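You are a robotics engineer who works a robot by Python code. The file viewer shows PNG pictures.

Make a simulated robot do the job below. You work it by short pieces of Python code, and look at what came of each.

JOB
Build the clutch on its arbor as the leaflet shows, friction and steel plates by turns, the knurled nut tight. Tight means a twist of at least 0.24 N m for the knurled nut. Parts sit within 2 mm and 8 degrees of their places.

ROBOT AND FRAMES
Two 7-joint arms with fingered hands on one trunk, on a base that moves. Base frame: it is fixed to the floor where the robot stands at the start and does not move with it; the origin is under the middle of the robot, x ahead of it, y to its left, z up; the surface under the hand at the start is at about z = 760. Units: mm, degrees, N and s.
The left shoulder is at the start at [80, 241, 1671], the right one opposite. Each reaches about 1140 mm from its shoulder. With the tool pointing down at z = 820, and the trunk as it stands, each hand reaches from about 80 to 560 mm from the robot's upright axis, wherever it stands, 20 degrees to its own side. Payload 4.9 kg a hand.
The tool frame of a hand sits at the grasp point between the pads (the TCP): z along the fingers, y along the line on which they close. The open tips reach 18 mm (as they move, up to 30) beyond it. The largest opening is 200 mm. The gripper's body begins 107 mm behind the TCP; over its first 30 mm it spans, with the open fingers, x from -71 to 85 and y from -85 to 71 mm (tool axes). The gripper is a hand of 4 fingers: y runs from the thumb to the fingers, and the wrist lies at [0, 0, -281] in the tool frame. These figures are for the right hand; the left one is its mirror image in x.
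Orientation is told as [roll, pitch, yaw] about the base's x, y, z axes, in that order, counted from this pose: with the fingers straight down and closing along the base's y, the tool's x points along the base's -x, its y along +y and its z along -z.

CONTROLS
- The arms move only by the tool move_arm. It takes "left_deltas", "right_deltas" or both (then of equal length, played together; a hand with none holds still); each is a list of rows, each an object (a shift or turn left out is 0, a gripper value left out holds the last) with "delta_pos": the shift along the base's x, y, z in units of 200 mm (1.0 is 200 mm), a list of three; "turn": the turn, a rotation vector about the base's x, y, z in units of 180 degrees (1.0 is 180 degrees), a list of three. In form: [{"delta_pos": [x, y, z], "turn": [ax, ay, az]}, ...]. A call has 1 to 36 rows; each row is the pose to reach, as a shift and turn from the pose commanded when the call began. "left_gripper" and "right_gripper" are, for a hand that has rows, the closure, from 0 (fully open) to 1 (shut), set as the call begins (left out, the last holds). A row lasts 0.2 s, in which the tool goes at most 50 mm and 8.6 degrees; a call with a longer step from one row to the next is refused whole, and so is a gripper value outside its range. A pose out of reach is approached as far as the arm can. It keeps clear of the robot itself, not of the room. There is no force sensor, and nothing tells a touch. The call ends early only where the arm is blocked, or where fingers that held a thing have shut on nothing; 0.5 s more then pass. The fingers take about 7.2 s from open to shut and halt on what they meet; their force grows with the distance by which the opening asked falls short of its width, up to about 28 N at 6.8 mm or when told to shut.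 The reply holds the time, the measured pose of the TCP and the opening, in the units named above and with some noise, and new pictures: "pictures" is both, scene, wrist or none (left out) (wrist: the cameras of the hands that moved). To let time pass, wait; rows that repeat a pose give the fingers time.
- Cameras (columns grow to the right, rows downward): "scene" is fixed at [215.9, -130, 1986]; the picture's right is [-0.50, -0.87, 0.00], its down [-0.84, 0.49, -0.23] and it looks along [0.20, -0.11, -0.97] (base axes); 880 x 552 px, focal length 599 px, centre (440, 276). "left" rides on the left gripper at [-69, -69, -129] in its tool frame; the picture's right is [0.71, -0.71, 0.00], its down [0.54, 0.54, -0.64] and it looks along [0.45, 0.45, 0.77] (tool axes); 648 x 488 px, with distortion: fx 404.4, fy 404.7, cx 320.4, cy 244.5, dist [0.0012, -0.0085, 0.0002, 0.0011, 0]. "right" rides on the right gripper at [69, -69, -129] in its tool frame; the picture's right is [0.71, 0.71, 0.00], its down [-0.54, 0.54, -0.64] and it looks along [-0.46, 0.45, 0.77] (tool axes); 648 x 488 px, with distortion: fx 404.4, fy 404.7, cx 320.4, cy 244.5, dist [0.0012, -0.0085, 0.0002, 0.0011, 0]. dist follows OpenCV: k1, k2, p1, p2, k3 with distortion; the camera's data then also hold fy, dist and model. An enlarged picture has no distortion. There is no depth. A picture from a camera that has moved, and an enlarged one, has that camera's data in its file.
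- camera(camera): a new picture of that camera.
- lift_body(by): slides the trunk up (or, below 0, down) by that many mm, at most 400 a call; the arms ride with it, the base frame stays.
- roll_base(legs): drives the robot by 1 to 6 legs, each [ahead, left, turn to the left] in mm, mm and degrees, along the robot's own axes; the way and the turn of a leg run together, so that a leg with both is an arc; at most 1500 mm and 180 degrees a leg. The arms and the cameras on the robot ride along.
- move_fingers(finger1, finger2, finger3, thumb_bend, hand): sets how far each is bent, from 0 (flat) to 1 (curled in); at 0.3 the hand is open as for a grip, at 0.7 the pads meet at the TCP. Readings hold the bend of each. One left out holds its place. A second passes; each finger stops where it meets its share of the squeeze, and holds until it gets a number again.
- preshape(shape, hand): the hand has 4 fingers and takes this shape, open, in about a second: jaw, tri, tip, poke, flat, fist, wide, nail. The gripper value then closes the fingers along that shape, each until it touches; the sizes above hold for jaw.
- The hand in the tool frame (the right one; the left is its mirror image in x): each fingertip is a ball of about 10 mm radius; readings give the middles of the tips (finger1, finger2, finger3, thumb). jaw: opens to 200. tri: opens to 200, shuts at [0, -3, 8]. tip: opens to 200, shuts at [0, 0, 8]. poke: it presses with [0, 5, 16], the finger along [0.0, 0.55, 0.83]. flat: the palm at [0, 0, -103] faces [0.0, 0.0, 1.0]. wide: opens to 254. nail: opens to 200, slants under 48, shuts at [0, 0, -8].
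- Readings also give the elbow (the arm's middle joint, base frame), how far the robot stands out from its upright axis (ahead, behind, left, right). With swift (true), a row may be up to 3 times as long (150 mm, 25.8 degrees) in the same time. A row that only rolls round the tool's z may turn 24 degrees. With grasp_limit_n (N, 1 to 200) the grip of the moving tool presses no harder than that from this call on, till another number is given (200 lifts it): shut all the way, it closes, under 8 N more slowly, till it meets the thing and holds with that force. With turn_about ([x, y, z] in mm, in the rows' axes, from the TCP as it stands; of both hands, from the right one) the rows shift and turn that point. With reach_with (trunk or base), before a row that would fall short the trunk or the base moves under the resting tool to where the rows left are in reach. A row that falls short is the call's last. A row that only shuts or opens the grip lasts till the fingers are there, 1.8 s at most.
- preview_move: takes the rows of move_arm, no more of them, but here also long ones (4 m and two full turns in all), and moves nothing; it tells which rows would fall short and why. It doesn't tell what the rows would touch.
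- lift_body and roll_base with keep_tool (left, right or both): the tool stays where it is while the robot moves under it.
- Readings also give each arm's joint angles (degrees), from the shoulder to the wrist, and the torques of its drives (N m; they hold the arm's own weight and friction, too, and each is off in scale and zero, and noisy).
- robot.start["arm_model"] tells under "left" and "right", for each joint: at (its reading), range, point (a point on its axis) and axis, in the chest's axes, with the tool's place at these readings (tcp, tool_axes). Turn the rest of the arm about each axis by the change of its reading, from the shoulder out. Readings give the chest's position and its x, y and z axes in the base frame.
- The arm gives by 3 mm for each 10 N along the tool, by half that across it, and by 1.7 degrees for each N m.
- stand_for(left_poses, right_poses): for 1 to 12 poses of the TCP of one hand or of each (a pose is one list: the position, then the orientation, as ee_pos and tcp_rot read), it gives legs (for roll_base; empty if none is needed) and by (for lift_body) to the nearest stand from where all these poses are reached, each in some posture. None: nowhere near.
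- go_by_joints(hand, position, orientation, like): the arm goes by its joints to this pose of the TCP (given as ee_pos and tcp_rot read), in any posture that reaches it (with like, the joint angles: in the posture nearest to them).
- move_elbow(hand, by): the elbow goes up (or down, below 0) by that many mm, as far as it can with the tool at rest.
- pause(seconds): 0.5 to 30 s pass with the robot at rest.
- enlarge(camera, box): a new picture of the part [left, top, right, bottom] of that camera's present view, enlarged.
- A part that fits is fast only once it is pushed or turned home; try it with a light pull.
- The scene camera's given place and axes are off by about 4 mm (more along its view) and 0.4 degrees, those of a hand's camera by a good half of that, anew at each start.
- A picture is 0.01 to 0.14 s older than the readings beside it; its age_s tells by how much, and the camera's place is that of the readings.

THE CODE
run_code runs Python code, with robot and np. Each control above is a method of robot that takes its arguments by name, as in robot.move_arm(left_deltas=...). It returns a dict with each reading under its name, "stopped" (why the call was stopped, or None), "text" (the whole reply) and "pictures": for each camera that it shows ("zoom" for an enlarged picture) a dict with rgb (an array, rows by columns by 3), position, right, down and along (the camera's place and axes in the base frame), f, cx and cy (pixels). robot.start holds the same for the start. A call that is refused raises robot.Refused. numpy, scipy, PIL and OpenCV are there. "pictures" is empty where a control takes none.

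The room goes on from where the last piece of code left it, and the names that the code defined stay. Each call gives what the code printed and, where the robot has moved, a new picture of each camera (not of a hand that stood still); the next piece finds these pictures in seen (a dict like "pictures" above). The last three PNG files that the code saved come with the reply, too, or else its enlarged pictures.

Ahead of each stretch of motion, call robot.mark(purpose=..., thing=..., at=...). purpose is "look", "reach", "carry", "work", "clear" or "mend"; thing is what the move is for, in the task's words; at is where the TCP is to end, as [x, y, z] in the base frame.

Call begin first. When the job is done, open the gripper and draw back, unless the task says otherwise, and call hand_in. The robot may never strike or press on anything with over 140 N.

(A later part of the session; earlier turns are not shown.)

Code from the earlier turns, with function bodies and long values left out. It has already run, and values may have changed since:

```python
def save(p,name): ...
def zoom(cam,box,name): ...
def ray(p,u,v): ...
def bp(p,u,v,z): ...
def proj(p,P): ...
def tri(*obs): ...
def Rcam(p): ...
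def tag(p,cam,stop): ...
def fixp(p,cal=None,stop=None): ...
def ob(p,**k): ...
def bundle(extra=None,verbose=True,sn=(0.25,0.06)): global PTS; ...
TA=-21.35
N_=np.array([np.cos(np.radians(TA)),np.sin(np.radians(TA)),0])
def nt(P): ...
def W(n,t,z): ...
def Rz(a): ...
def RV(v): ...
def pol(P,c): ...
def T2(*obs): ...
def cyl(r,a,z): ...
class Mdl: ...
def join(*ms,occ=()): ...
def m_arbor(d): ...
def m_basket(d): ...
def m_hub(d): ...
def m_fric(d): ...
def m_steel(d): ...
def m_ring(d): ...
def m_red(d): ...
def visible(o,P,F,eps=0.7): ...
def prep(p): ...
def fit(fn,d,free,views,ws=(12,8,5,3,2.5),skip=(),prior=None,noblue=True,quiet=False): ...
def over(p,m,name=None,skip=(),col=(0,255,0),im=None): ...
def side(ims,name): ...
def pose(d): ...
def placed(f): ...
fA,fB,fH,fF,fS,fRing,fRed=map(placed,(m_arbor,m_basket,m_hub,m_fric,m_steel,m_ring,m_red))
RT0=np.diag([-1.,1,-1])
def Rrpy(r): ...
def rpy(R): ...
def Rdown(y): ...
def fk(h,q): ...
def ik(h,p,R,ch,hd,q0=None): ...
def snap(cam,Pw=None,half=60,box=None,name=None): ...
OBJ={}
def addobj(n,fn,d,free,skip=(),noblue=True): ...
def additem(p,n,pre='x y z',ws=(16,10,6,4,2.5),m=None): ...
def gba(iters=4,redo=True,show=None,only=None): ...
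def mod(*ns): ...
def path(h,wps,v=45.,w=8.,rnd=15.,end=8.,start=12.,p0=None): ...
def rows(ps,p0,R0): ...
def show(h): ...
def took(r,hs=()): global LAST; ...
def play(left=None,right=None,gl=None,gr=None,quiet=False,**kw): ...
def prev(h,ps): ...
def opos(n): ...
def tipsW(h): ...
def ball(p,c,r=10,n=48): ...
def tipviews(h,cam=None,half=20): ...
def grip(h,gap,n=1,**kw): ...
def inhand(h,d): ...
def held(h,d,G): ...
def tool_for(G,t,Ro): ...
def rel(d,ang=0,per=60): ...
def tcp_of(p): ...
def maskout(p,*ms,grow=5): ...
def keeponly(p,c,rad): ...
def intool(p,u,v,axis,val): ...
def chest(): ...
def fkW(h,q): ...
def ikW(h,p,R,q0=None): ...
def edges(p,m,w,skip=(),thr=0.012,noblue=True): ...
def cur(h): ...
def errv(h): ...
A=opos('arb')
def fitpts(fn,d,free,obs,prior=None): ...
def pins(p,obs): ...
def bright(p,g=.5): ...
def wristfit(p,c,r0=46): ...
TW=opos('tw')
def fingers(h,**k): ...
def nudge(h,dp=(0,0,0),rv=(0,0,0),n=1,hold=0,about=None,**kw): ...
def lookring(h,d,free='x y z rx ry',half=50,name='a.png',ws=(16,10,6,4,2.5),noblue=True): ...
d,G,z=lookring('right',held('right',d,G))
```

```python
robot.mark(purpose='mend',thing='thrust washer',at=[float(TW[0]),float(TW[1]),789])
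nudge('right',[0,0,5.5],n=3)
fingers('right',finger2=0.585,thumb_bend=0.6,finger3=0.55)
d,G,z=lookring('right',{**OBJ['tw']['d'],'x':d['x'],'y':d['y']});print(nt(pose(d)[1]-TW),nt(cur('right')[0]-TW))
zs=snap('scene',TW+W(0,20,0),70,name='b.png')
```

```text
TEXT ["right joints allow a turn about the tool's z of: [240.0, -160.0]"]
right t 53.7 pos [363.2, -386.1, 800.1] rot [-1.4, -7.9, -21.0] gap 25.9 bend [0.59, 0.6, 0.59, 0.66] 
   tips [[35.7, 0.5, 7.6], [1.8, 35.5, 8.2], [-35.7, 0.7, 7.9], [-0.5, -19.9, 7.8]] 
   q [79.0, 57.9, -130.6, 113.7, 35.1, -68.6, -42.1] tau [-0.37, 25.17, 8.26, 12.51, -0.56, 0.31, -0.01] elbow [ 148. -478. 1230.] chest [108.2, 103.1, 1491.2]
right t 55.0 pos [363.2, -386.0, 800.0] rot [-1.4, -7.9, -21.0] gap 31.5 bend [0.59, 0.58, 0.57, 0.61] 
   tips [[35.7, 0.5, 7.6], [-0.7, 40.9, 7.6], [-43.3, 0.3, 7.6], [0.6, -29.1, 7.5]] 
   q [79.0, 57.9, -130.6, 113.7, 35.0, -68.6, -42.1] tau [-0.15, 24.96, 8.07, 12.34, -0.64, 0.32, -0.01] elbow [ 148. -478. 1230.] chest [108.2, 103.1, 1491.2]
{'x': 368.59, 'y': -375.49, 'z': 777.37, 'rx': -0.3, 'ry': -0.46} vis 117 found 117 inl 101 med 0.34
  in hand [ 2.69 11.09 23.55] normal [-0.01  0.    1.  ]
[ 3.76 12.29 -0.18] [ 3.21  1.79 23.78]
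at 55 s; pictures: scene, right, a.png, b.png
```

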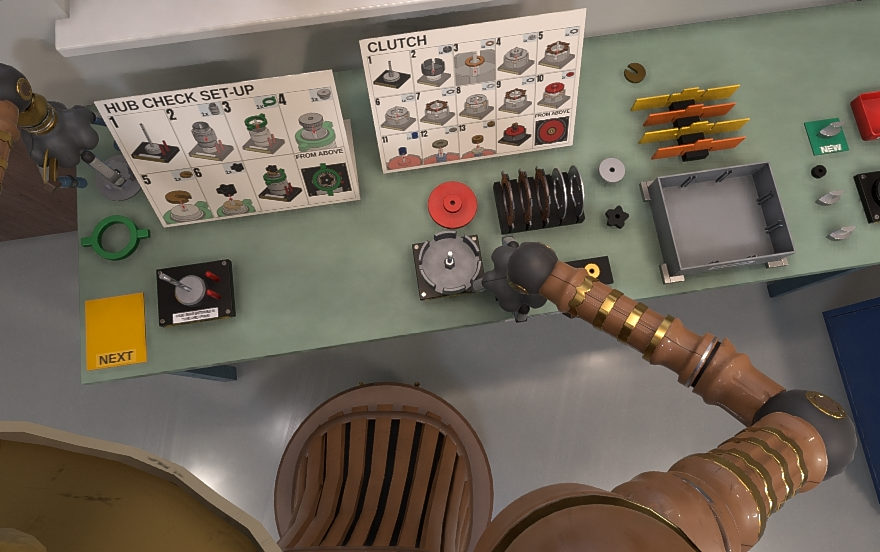

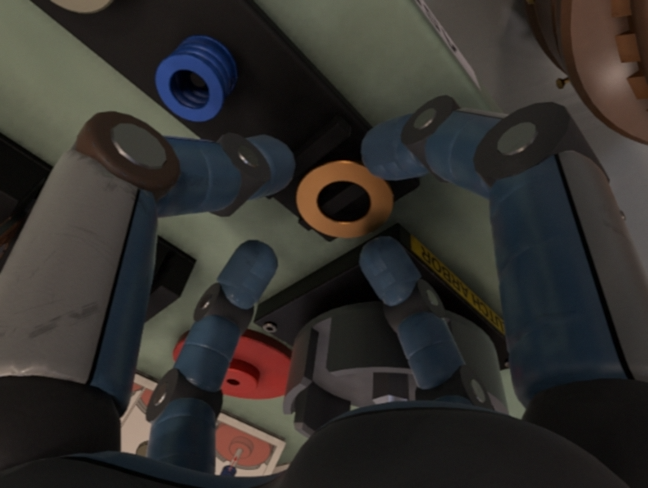

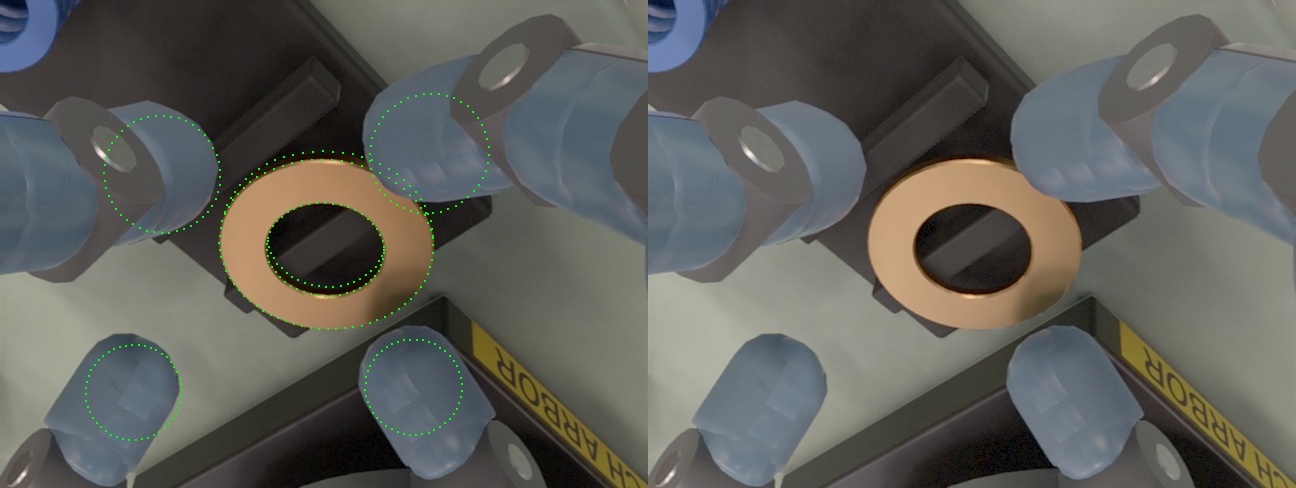

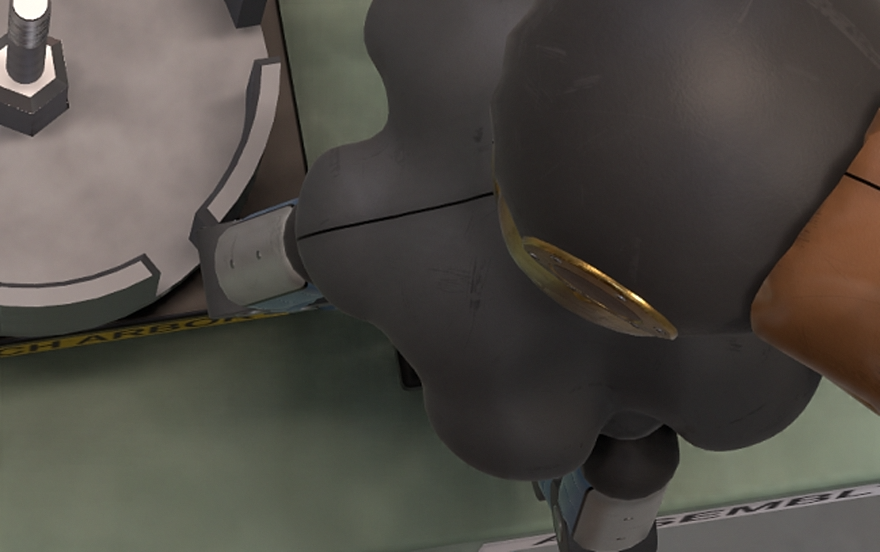

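```python
FO={'right':np.array([0.3,-1.4,1.0]),'left':np.array([0,0,.6])}   # where the fingers' middle appears in my camera-based tool frame
Wp=pose(d)[1];Rt=Rdown(TA+28)
# washer to stand at y=+4.5 from the fingers' middle, its top 20 below the TCP
pt=Wp-Rt@(np.array([0,4.5,20])+FO['right']*[1,1,0])
play(right=path('right',[(pt,Rt)]),grasp_limit_n=10)
fingers('right',finger1=0.555,finger3=0.585,thumb_bend=0.555)
d,G,z=lookring('right',{**d,'rx':0,'ry':0},free='x y z',half=65);print(nt(pose(d)[1]-TW));print(nt(tipsW('right')-TW))
```

```text
TEXT ["right joints allow a turn about the tool's z of: [280.0, -130.0]"]
right t 56.9 pos [367.9, -379.6, 796.9] rot [0.3, 0.1, 6.6] gap 35.0 bend [0.59, 0.58, 0.55, 0.6] 
   tips [[35.7, 0.5, 7.6], [-0.7, 40.9, 7.6], [-46.9, 0.1, 8.5], [0.1, -34.9, 7.5]] 
   q [67.4, 64.3, -130.1, 108.9, 49.1, -65.8, -66.5] tau [0.26, 29.59, 9.04, 9.82, -0.26, 0.13, -0.02] elbow [ 230. -486. 1272.] chest [109.0, 102.8, 1491.2]
   rows 8 miss [-1.35 -1.29  0.59] [ 0.2   0.2  -0.01]
right t 58.1 pos [367.9, -379.6, 796.9] rot [0.3, 0.1, 6.6] gap 50.4 bend [0.56, 0.58, 0.58, 0.55] 
   tips [[46.5, -0.7, 7.3], [-0.7, 40.9, 7.6], [-40.8, 0.3, 7.9], [-0.2, -45.9, 8.6]] 
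   q [67.4, 64.3, -130.1, 108.9, 49.1, -65.8, -66.4] tau [0.01, 29.62, 8.81, 10.03, -0.37, 0.23, 0.01] elbow [ 230. -486. 1272.] chest [109.0, 102.8, 1491.2]
{'x': 367.26, 'y': -376.95, 'z': 778.95} vis 120 found 120 inl 120 med 0.33
  in hand [ 0.27  2.92 19.05] normal [0. 0. 1.]
[ 3.05 10.44  1.4 ]
[[-36.05 -14.43  13.26]
 [-13.83  44.43  12.99]
 [ 40.61  27.34  12.42]
 [ 26.37 -32.49  11.65]]
at 58 s; pictures: scene, right, a.png
```

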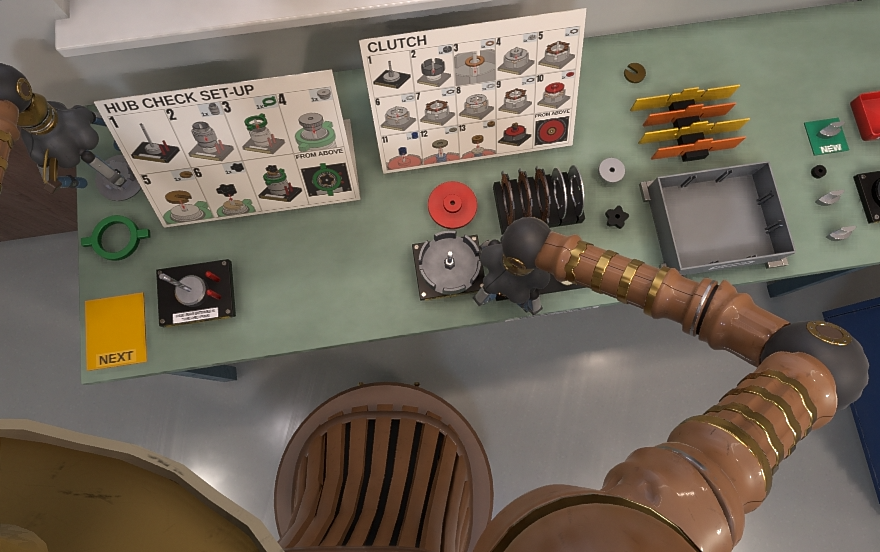

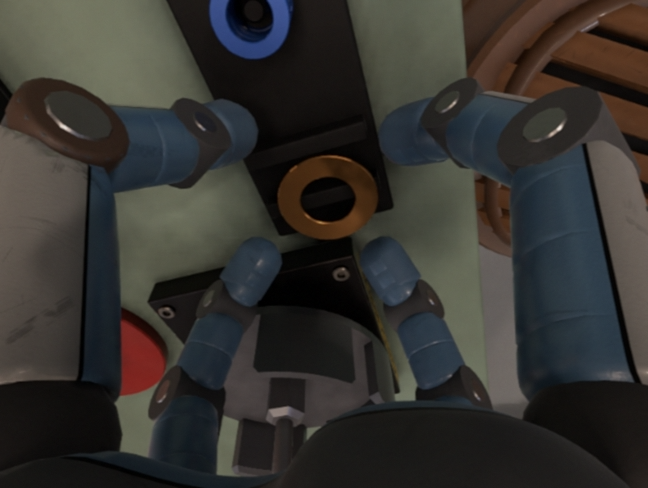

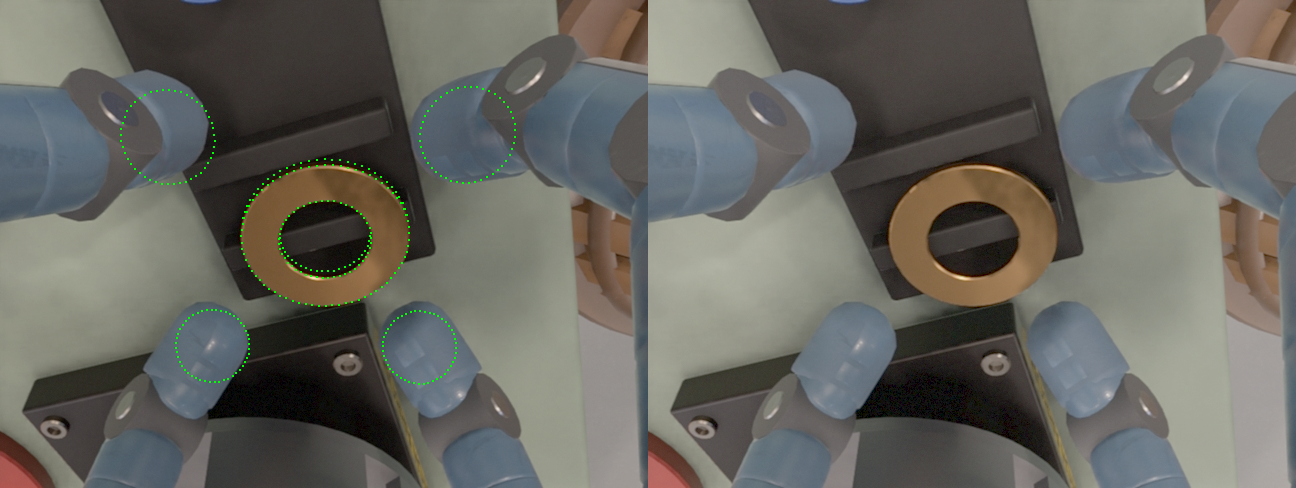

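```python
p,R=cur('right');yv=R[:,1]*[1,1,0];Rt=Rdown(TA+28)
play(right=path('right',[(p-yv*2.5-[0,0,8.8],Rt,4),(p-yv*19-[0,0,8.8],Rt,4)],rnd=2,start=5,end=4))
d0={**d,'x':d['x']-yv[0]*14.3,'y':d['y']-yv[1]*14.3}
d,G,z=lookring('right',d0,free='x y z',half=65);print(nt(pose(d)[1]-TW));print(nt(tipsW('right')-TW))
```

```text
TEXT ["right joints allow a turn about the tool's z of: [280.0, -120.0]"]
right t 59.8 pos [371.5, -398.6, 789.7] rot [0.0, -0.2, 6.6] gap 51.5 bend [0.55, 0.58, 0.58, 0.55] 
   tips [[46.4, -0.6, 8.5], [-0.7, 40.9, 7.6], [-40.8, 0.3, 7.9], [-0.2, -45.9, 8.6]] 
   q [67.6, 64.6, -130.0, 106.5, 49.9, -63.9, -68.7] tau [0.63, 31.09, 9.17, 9.87, -0.32, 0.24, -0.02] elbow [ 225. -488. 1275.] chest [109.1, 102.7, 1491.2]
   rows 7 miss [-0.37 -1.34  1.35] [ 0.03 -0.17 -0.  ]
{'x': 368.45, 'y': -392.09, 'z': 779.31} vis 118 found 118 inl 116 med 0.30
  in hand [ 0.38  8.1  11.22] normal [0. 0. 1.]
[ 9.67 -3.22  1.76]
[[-26.89 -32.51   4.33]
 [ -4.78  26.24   5.39]
 [ 49.68   9.22   5.2 ]
 [ 35.53 -50.64   4.37]]
at 60 s; pictures: scene, right, a.png
```

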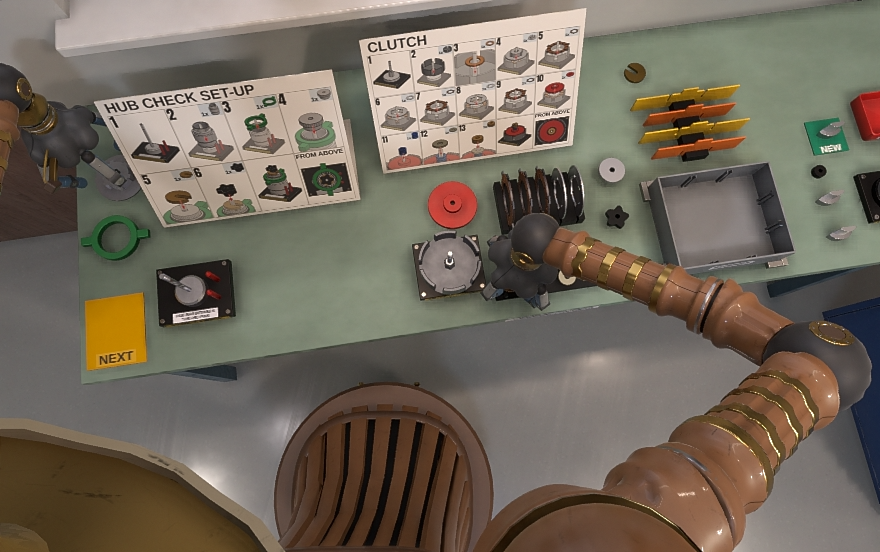

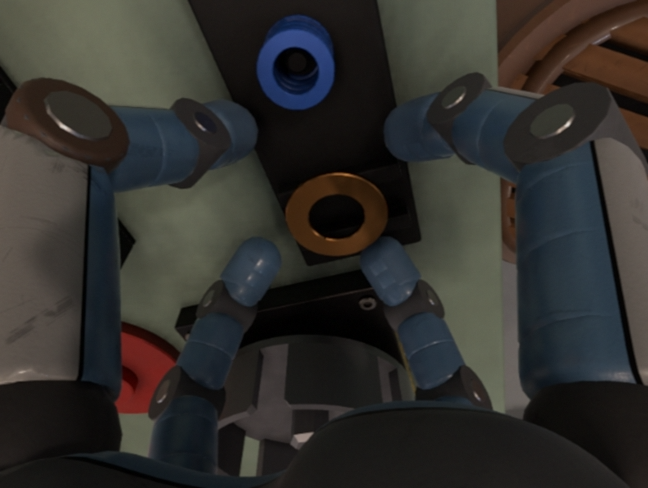

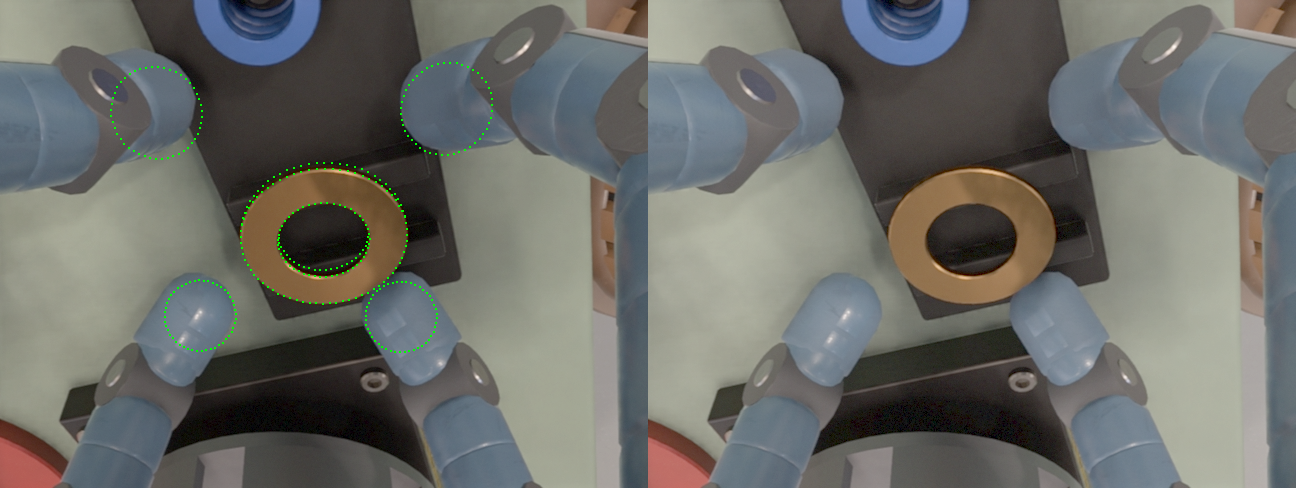

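```python
Wp=pose(d)[1];Rt=Rdown(TA+25)
pt=Wp-Rt@(np.array([0,-1.5,9.0])+FO['right'])
play(right=path('right',[(pt,Rt)],v=20,w=4,end=6))
d,G,z=lookring('right',d,free='x y z',half=65,name=None)
if 9<G[1][2]<11 and abs(G[1][0]-.3)<1.6:
    fingers('right',finger2=0.68,thumb_bend=0.68)
    took(robot.pause(seconds=1.0),['right'])
d,G,z=lookring('right',d,half=50)
```

```text
TEXT ["right joints allow a turn about the tool's z of: [280.0, -130.0]"]
right t 60.8 pos [369.5, -389.0, 788.3] rot [0.0, -0.1, 3.6] gap 51.5 bend [0.55, 0.58, 0.58, 0.55] 
   tips [[46.4, -0.6, 8.5], [-0.7, 40.9, 7.6], [-40.8, 0.3, 7.9], [-0.2, -45.9, 8.6]] 
   q [68.0, 63.5, -129.9, 107.2, 48.8, -65.1, -65.3] tau [-0.77, 28.82, 8.46, 9.51, -0.41, 0.32, 0.0] elbow [ 223. -485. 1268.] chest [108.9, 102.8, 1491.2]
   rows 2 miss [-0.15 -0.12 -0.8 ] [ 0.07 -0.2   0.08]
{'x': 368.43, 'y': -391.8, 'z': 778.2} vis 120 found 120 inl 118 med 0.28
  in hand [ 0.19 -2.51 10.31] normal [0. 0. 1.]
right t 62.1 pos [369.8, -390.9, 789.6] rot [-0.5, -0.1, 3.7] gap 47.4 bend [0.55, 0.61, 0.58, 0.59] 
   tips [[46.4, -0.6, 8.5], [0.2, 31.1, 9.2], [-40.8, 0.3, 7.9], [0.0, -41.2, 11.1]] 
   q [67.9, 63.5, -130.0, 107.5, 48.2, -65.5, -64.7] tau [-0.77, 25.72, 6.81, 10.02, 0.4, 0.56, -0.01] elbow [ 220. -486. 1270.] chest [108.8, 103.0, 1491.2]
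right t 63.1 pos [369.5, -389.4, 790.1] rot [-0.1, -0.2, 3.7] gap 46.8 bend [0.55, 0.63, 0.58, 0.6] 
   tips [[46.4, -0.6, 8.5], [-0.2, 25.2, 10.0], [-40.8, 0.3, 7.9], [0.2, -40.2, 10.4]] 
   q [67.9, 63.5, -129.9, 107.5, 48.6, -65.3, -65.0] tau [0.93, 28.73, 7.73, 7.3, -0.58, 0.22, -0.02] elbow [ 222. -482. 1266.] chest [107.9, 104.6, 1490.1]
{'x': 369.55, 'y': -393.6, 'z': 777.44, 'rx': 0.44, 'ry': -0.07} vis 118 found 118 inl 108 med 0.36
  in hand [ 0.32 -6.24 12.67] normal [ 0.   -0.01  1.  ]
at 63 s; pictures: scene, right, a.png
```

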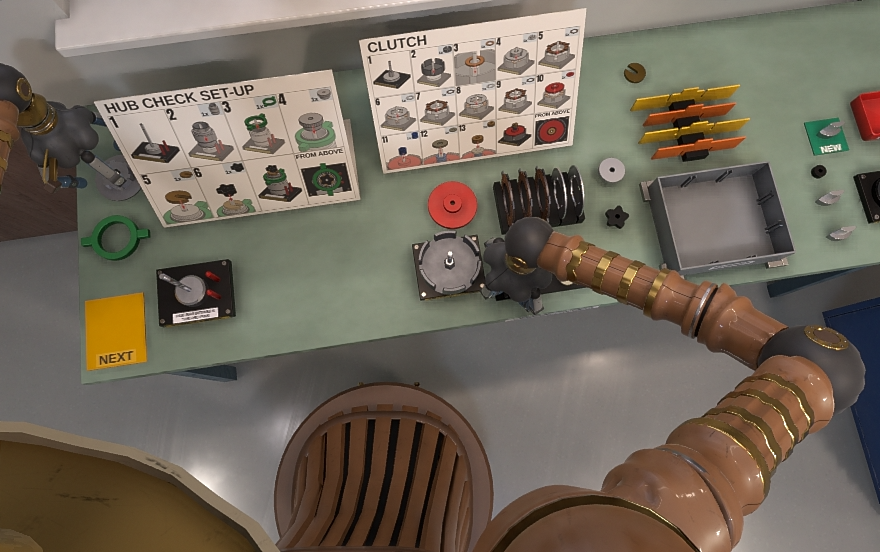

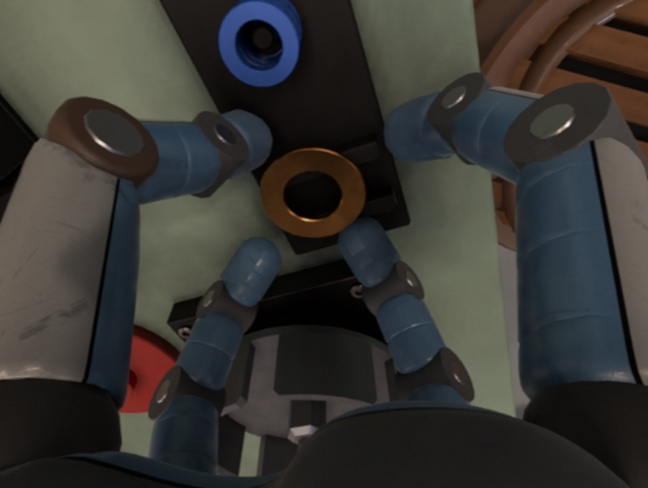

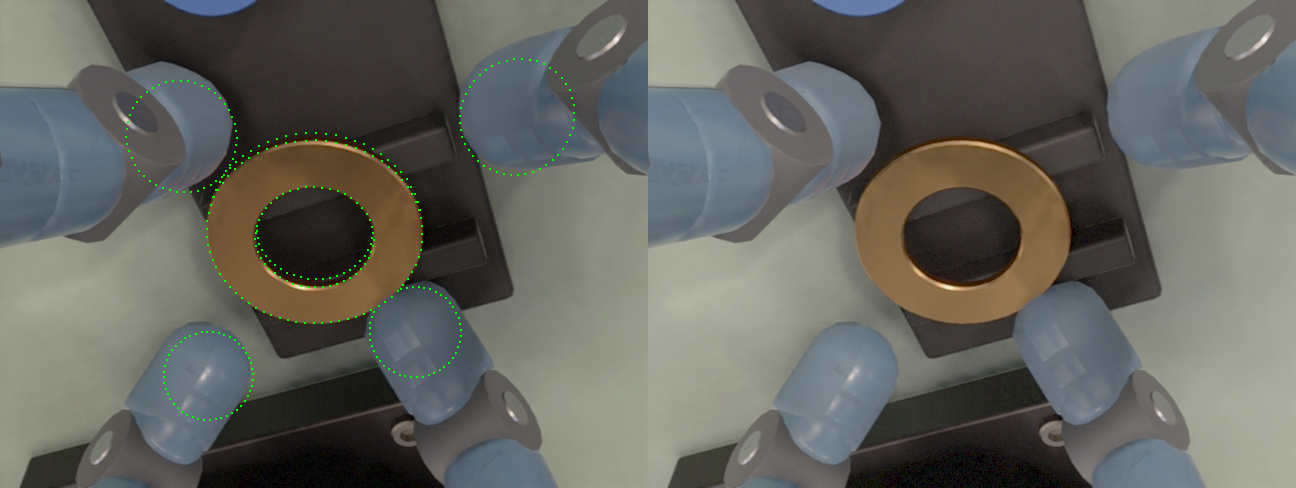

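```python
nudge('right',[0,0,2.0],n=2)
d,G,z=lookring('right',d,name=None)
fingers('right',finger2=0.7,thumb_bend=0.7)
took(robot.pause(seconds=0.5),['right'])
d,G,z=lookring('right',d,half=50)
```

```text
TEXT ["right joints allow a turn about the tool's z of: [280.0, -130.0]"]
right t 63.7 pos [369.9, -386.6, 789.8] rot [0.3, -0.2, 3.9] gap 45.3 bend [0.55, 0.64, 0.58, 0.61] 
   tips [[46.4, -0.6, 8.5], [-0.1, 23.5, 11.0], [-40.8, 0.3, 7.9], [0.2, -37.9, 11.3]] 
   q [67.9, 63.6, -129.8, 107.5, 49.1, -65.3, -65.3] tau [1.38, 31.25, 8.82, 6.91, -1.01, 0.08, -0.05] elbow [ 223. -485. 1269.] chest [108.0, 104.5, 1490.0]
{'x': 368.45, 'y': -395.47, 'z': 778.7, 'rx': 0.38, 'ry': -0.06} vis 118 found 116 inl 100 med 0.41
  in hand [ 0.75 -8.11 13.24] normal [ 0.   -0.01  1.  ]
right t 65.0 pos [369.8, -387.7, 791.1] rot [-0.4, -0.3, 3.8] gap 41.9 bend [0.55, 0.62, 0.58, 0.64] 
   tips [[46.4, -0.6, 8.5], [-0.2, 28.4, 10.9], [-40.8, 0.3, 7.9], [0.1, -32.3, 12.3]] 
   q [67.9, 63.7, -129.8, 107.6, 48.5, -65.5, -64.8] tau [-1.37, 25.9, 6.57, 9.78, 0.19, 0.47, 0.05] elbow [ 223. -485. 1269.] chest [107.9, 104.2, 1490.0]
right t 65.5 pos [368.6, -388.4, 789.7] rot [-0.2, -0.1, 3.6] gap 41.0 bend [0.55, 0.61, 0.58, 0.64] 
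   tips [[46.4, -0.6, 8.5], [0.2, 30.7, 11.0], [-40.8, 0.3, 7.9], [-0.3, -30.5, 11.3]] 
   q [67.9, 63.6, -129.8, 107.6, 48.5, -65.5, -64.9] tau [-0.39, 27.24, 7.51, 9.61, 0.28, 0.54, -0.03] elbow [ 223. -485. 1269.] chest [108.1, 104.1, 1490.0]
{'x': 366.25, 'y': -395.07, 'z': 785.07, 'rx': 7.88, 'ry': 5.93} vis 113 found 83 inl 47 med 0.68
  in hand [ 3.88 -5.83  6.44] normal [ 0.15 -0.09  0.99]
at 65 s; pictures: scene, right, a.png
```

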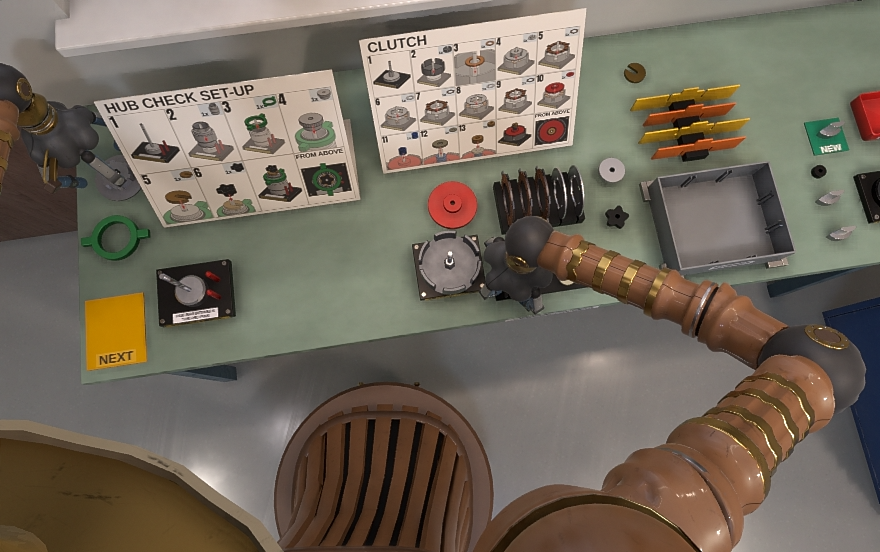

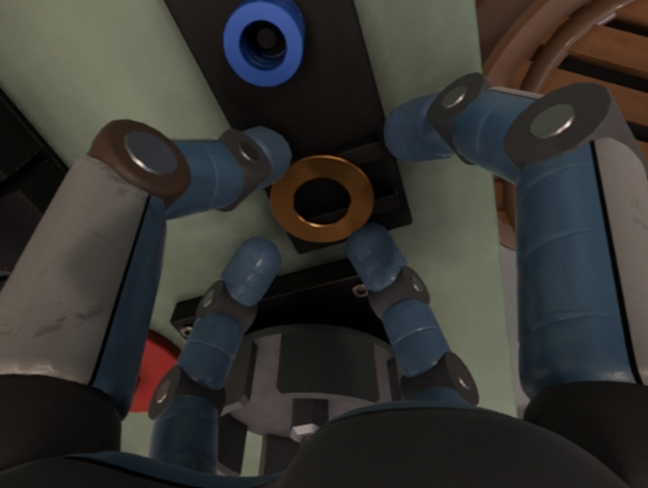

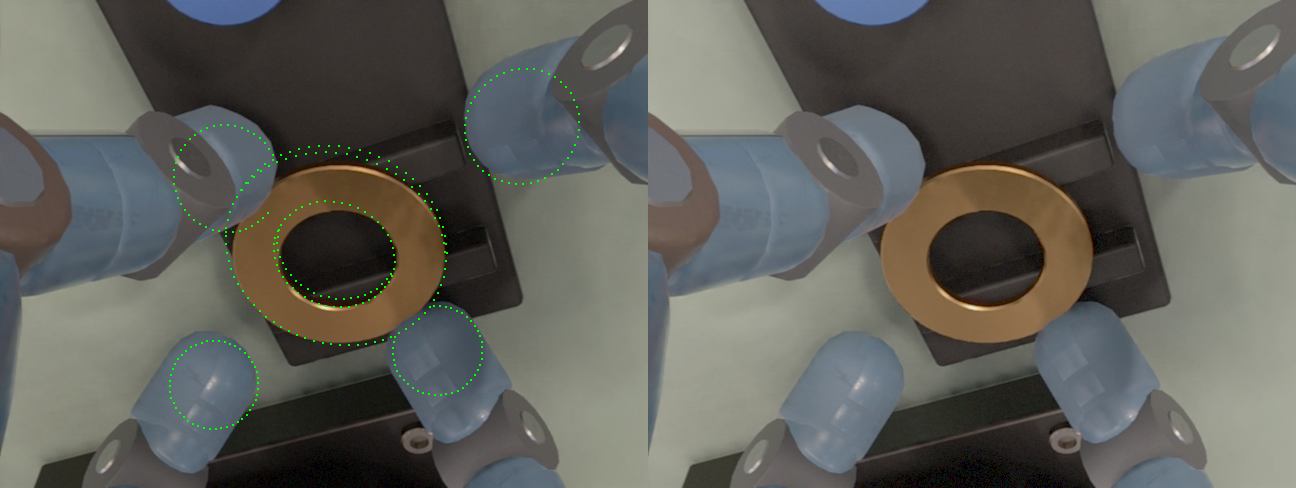

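```python
def fitms(fn,d,free,views,starts,pre='x y',**kw):
    best=None
    for s in starts:
        d1={**d,**{k:d.get(k,0)+v for k,v in s.items()}}
        try:
            if pre: d1=fit(fn,d1,pre,views,quiet=True,**{**kw,'ws':(16,10)})
            d1=fit(fn,d1,free,views,quiet=True,**{**kw,'ws':(10,6,4,2.5)})
        except Exception as e: continue
        if best is None or d1['_in']>best['_in']: best=d1
    return fit(fn,best,free,views,**{**kw,'ws':(2.5,)})
def lookring(h,d,free='x y z rx ry',half=50,name='a.png',noblue=True,sp=3):
    z=snap(h,pose(d)[1],half)
    d=fitms(fRing,{'rx':0,'ry':0,**d},free,[z],[{}]+[{'x':a,'y':b} for a,b in ((sp,0),(-sp,0),(0,sp),(0,-sp))],skip=('bot','inb'),noblue=noblue)
    G=inhand(h,d);print('  in hand',G[1],'normal',nt(pose(d)[0][:,2]))
    if name: side([over(z,join(fRing(d),*[ball(z,c) for c in tipsW(h)]),im=bright(z,.6)),bright(z,.5)],name)
    return d,G,z
d,G,z=lookring('right',held('right',d,(RT0,np.array([.5,-1.4,13.3]))),name=None)
robot.mark(purpose='carry',thing='thrust washer',at=[float(A[0]),float(A[1]),832])
nudge('right',[0,0,12],n=4)
d,G,z=lookring('right',held('right',d,G))
```

```text
{'x': 369.11, 'y': -390.31, 'z': 778.57, 'rx': 0.25, 'ry': 0.12} vis 117 found 111 inl 111 med 0.24
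  in hand [ 0.73 -1.24 12.92] normal [0. 0. 1.]
TEXT ["right joints allow a turn about the tool's z of: [280.0, -130.0]"]
right t 66.7 pos [369.4, -388.1, 801.1] rot [0.1, -0.1, 3.7] gap 39.5 bend [0.55, 0.6, 0.58, 0.65] 
   tips [[46.4, -0.6, 8.5], [0.1, 33.8, 11.8], [-40.8, 0.3, 7.9], [0.1, -28.2, 11.5]] 
   q [68.2, 64.5, -129.3, 109.1, 49.4, -66.2, -64.7] tau [-0.35, 29.64, 9.11, 9.85, -0.25, 0.19, -0.03] elbow [ 222. -491. 1272.] chest [107.8, 103.5, 1490.6]
{'x': 366.04, 'y': -392.26, 'z': 786.99, 'rx': -3.97, 'ry': -1.85} vis 118 found 91 inl 57 med 0.60
  in hand [ 3.06 -3.64 16.74] normal [-0.05  0.05  1.  ]
at 67 s; pictures: scene, right, a.png
```

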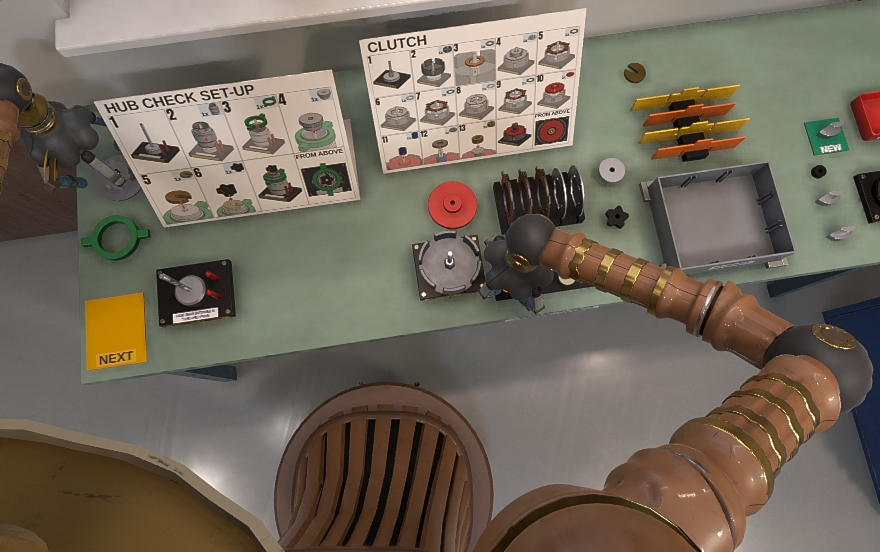

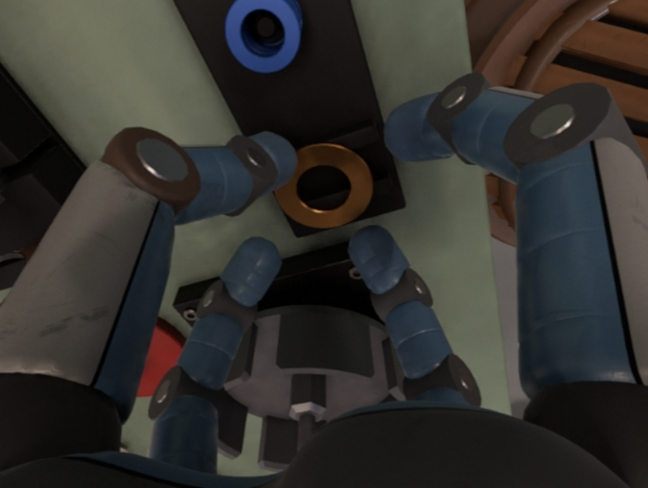

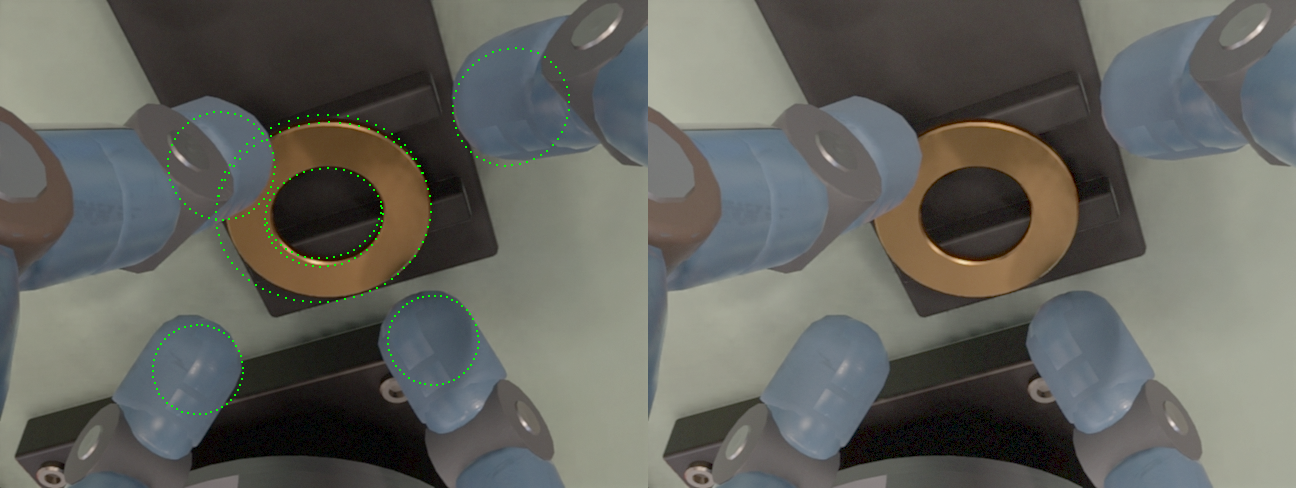

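```python
robot.mark(purpose='mend',thing='thrust washer',at=[369,-390,789])
d0={**OBJ['tw']['d'],'x':369.1,'y':-390.3,'z':778.5,'rx':0,'ry':0}
d,G,z=lookring('right',d0,free='x y z',name=None);print(nt(pose(d)[1]-TW))
fingers('right',finger2=0.585,thumb_bend=0.585)
```

```text
{'x': 367.99, 'y': -388.75, 'z': 779.5} vis 117 found 111 inl 108 med 0.30
  in hand [ 0.91 -0.28 24.24] normal [0. 0. 1.]
[ 8.03 -0.28  1.95]
right t 68.0 pos [369.5, -388.2, 801.0] rot [0.1, -0.1, 3.7] gap 45.5 bend [0.55, 0.57, 0.58, 0.58] 
   tips [[46.4, -0.6, 8.5], [0.3, 41.1, 9.7], [-40.8, 0.3, 7.9], [-0.1, -37.6, 8.1]] 
   q [68.2, 64.4, -129.3, 109.1, 49.4, -66.2, -64.7] tau [-0.06, 29.61, 8.89, 9.96, -0.37, 0.19, 0.02] elbow [ 222. -491. 1272.] chest [107.8, 103.5, 1490.6]
at 68 s; pictures: scene, right, 248_zoom.png
```

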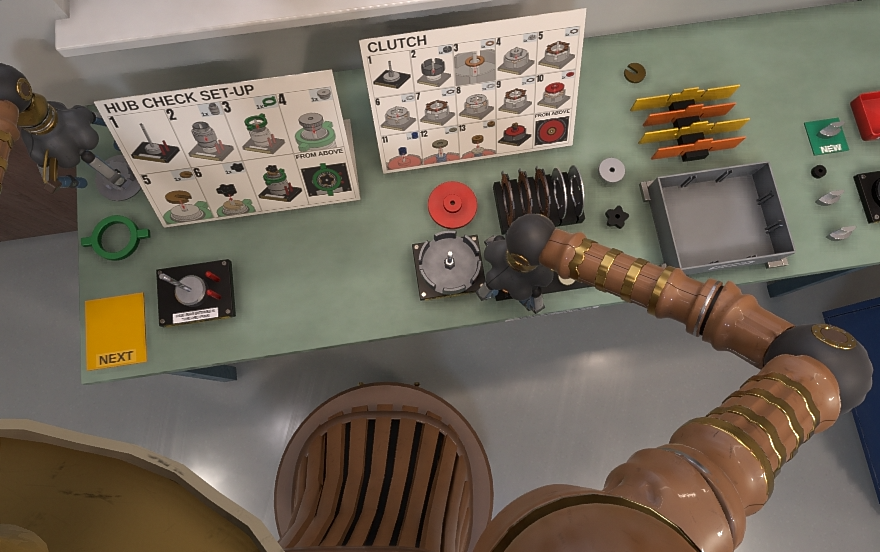

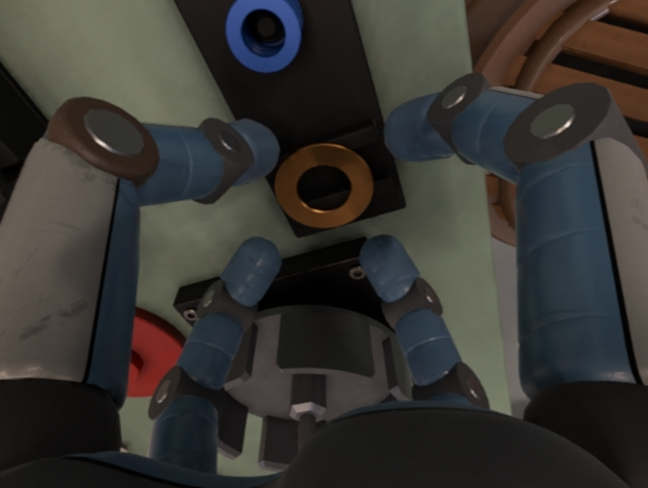

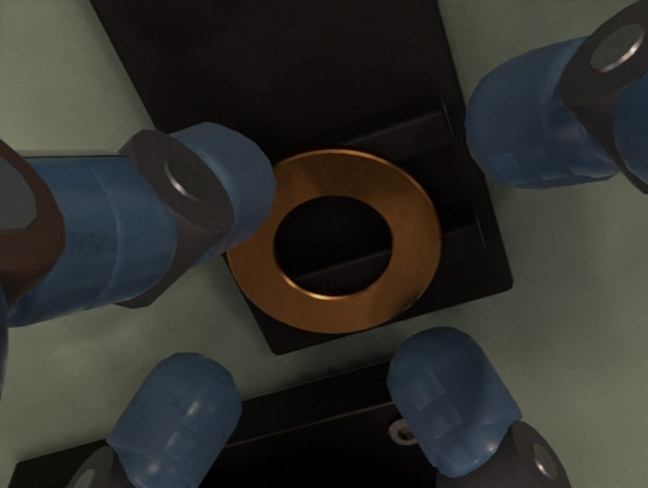

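```python
p,R=cur('right')
nudge('right',R[:,0]*0.5+[0,0,-12.4],n=3,hold=1)
d,G,z=lookring('right',d,free='x y z');print(nt(pose(d)[1]-TW))
```

```text
TEXT ["right joints allow a turn about the tool's z of: [280.0, -130.0]"]
right t 68.9 pos [368.2, -388.2, 788.7] rot [0.1, -0.1, 3.8] gap 46.5 bend [0.55, 0.58, 0.58, 0.58] 
   tips [[46.4, -0.6, 8.5], [-0.8, 40.2, 9.6], [-40.8, 0.3, 7.9], [-0.4, -40.0, 7.7]] 
   q [68.0, 63.6, -130.0, 107.4, 48.8, -65.2, -65.2] tau [0.29, 29.78, 8.62, 10.56, -0.51, 0.26, 0.05] elbow [ 221. -485. 1267.] chest [107.8, 103.5, 1490.6]
{'x': 367.15, 'y': -388.75, 'z': 777.89} vis 120 found 120 inl 120 med 0.26
  in hand [-0.05 -0.02 12.4 ] normal [0. 0. 1.]
[ 7.24 -0.59  0.34]
at 69 s; pictures: scene, right, a.png
```

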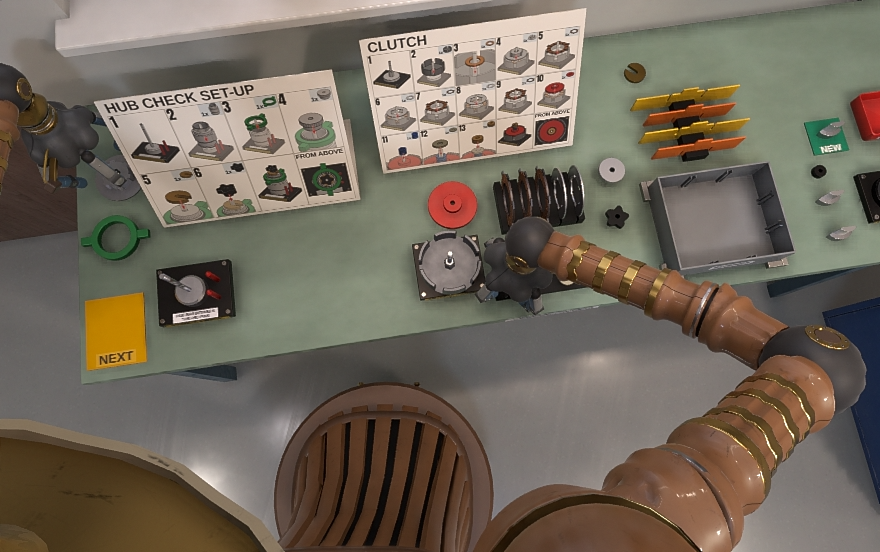

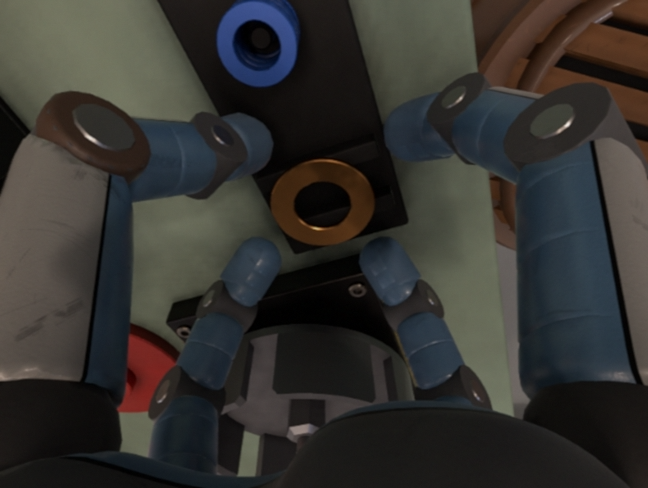

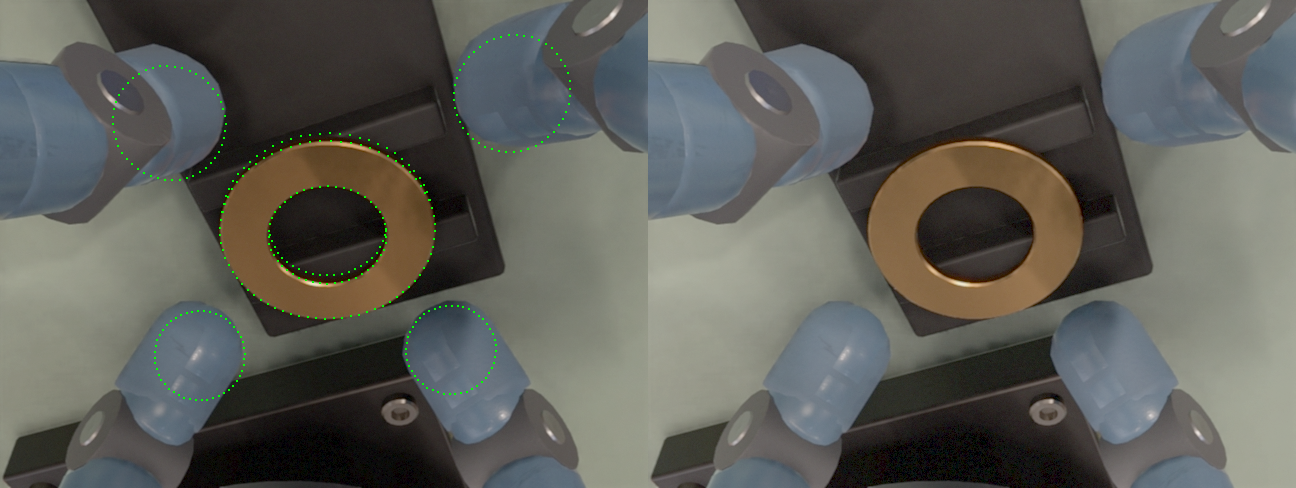

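```python
fingers('right',finger2=0.6,thumb_bend=0.608)
d,G,z=lookring('right',d,free='x y z')
```

```text
right t 69.8 pos [368.1, -388.2, 788.9] rot [0.1, -0.1, 3.7] gap 43.3 bend [0.55, 0.6, 0.58, 0.6] 
   tips [[46.4, -0.6, 8.5], [0.2, 34.8, 9.4], [-40.8, 0.3, 7.9], [-0.1, -35.8, 8.4]] 
   q [68.0, 63.6, -130.0, 107.5, 48.8, -65.2, -65.1] tau [-0.11, 29.75, 8.64, 10.08, -0.38, 0.19, 0.0] elbow [ 221. -485. 1267.] chest [107.8, 103.5, 1490.6]
{'x': 367.16, 'y': -388.61, 'z': 778.75} vis 120 found 120 inl 118 med 0.26
  in hand [-0.14  0.18 11.67] normal [0. 0. 1.]
at 70 s; pictures: scene, right, a.png
```

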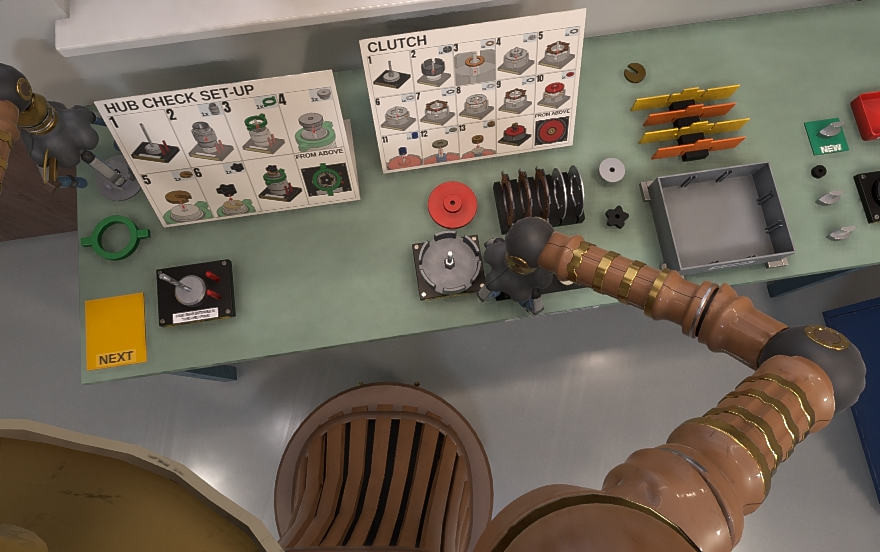

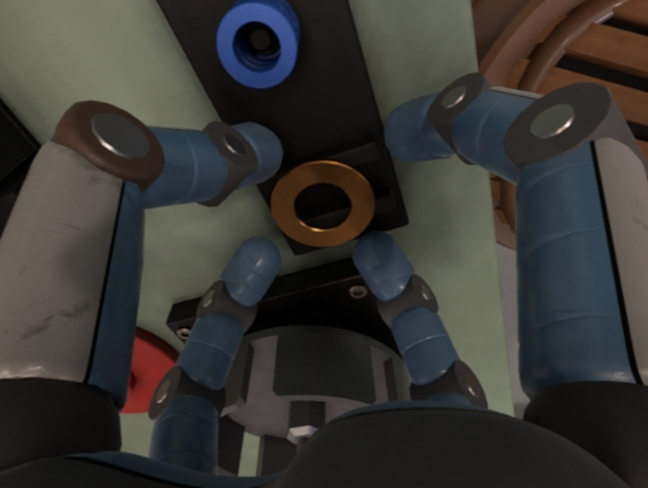

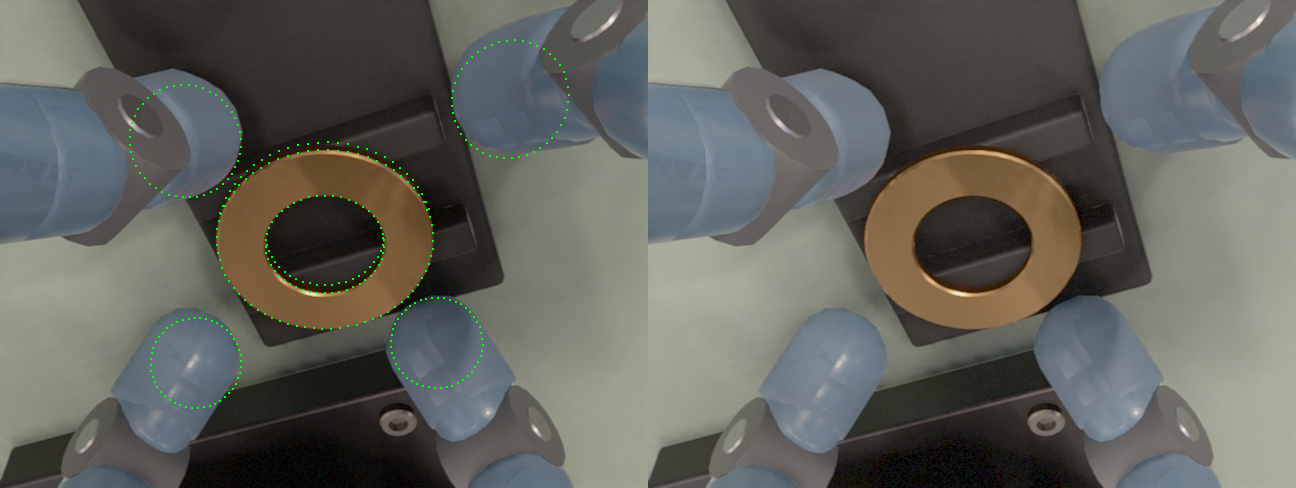

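```python
fingers('right',finger2=0.65,thumb_bend=0.665)
took(robot.pause(seconds=0.5),['right'])
d,G,z=lookring('right',d)
```

```text
right t 71.1 pos [369.2, -390.1, 790.7] rot [-0.3, -0.1, 3.7] gap 39.2 bend [0.55, 0.61, 0.58, 0.65] 
   tips [[46.4, -0.6, 8.5], [0.1, 30.8, 10.5], [-40.8, 0.3, 7.9], [-0.2, -27.3, 12.6]] 
   q [68.0, 63.7, -129.9, 107.6, 48.5, -65.4, -64.9] tau [-2.3, 25.19, 6.83, 10.77, 0.67, 0.77, -0.01] elbow [ 221. -487. 1272.] chest [107.4, 103.6, 1490.7]
right t 71.6 pos [369.1, -390.2, 790.4] rot [-0.1, -0.1, 3.6] gap 37.9 bend [0.55, 0.6, 0.58, 0.66] 
   tips [[46.4, -0.6, 8.5], [0.2, 31.7, 10.8], [-40.8, 0.3, 7.9], [0.2, -24.7, 9.5]] 
   q [68.1, 63.8, -129.8, 107.5, 48.9, -65.3, -65.2] tau [-2.26, 22.94, 5.98, 12.21, 1.4, 1.05, -0.09] elbow [ 222. -487. 1270.] chest [107.5, 103.1, 1490.7]
{'x': 368.24, 'y': -388.09, 'z': 779.74, 'rx': -2.46, 'ry': 0.9} vis 116 found 112 inl 106 med 0.34
  in hand [-0.01  2.46 12.5 ] normal [-0.    0.05  1.  ]
at 72 s; pictures: scene, right, a.png
```

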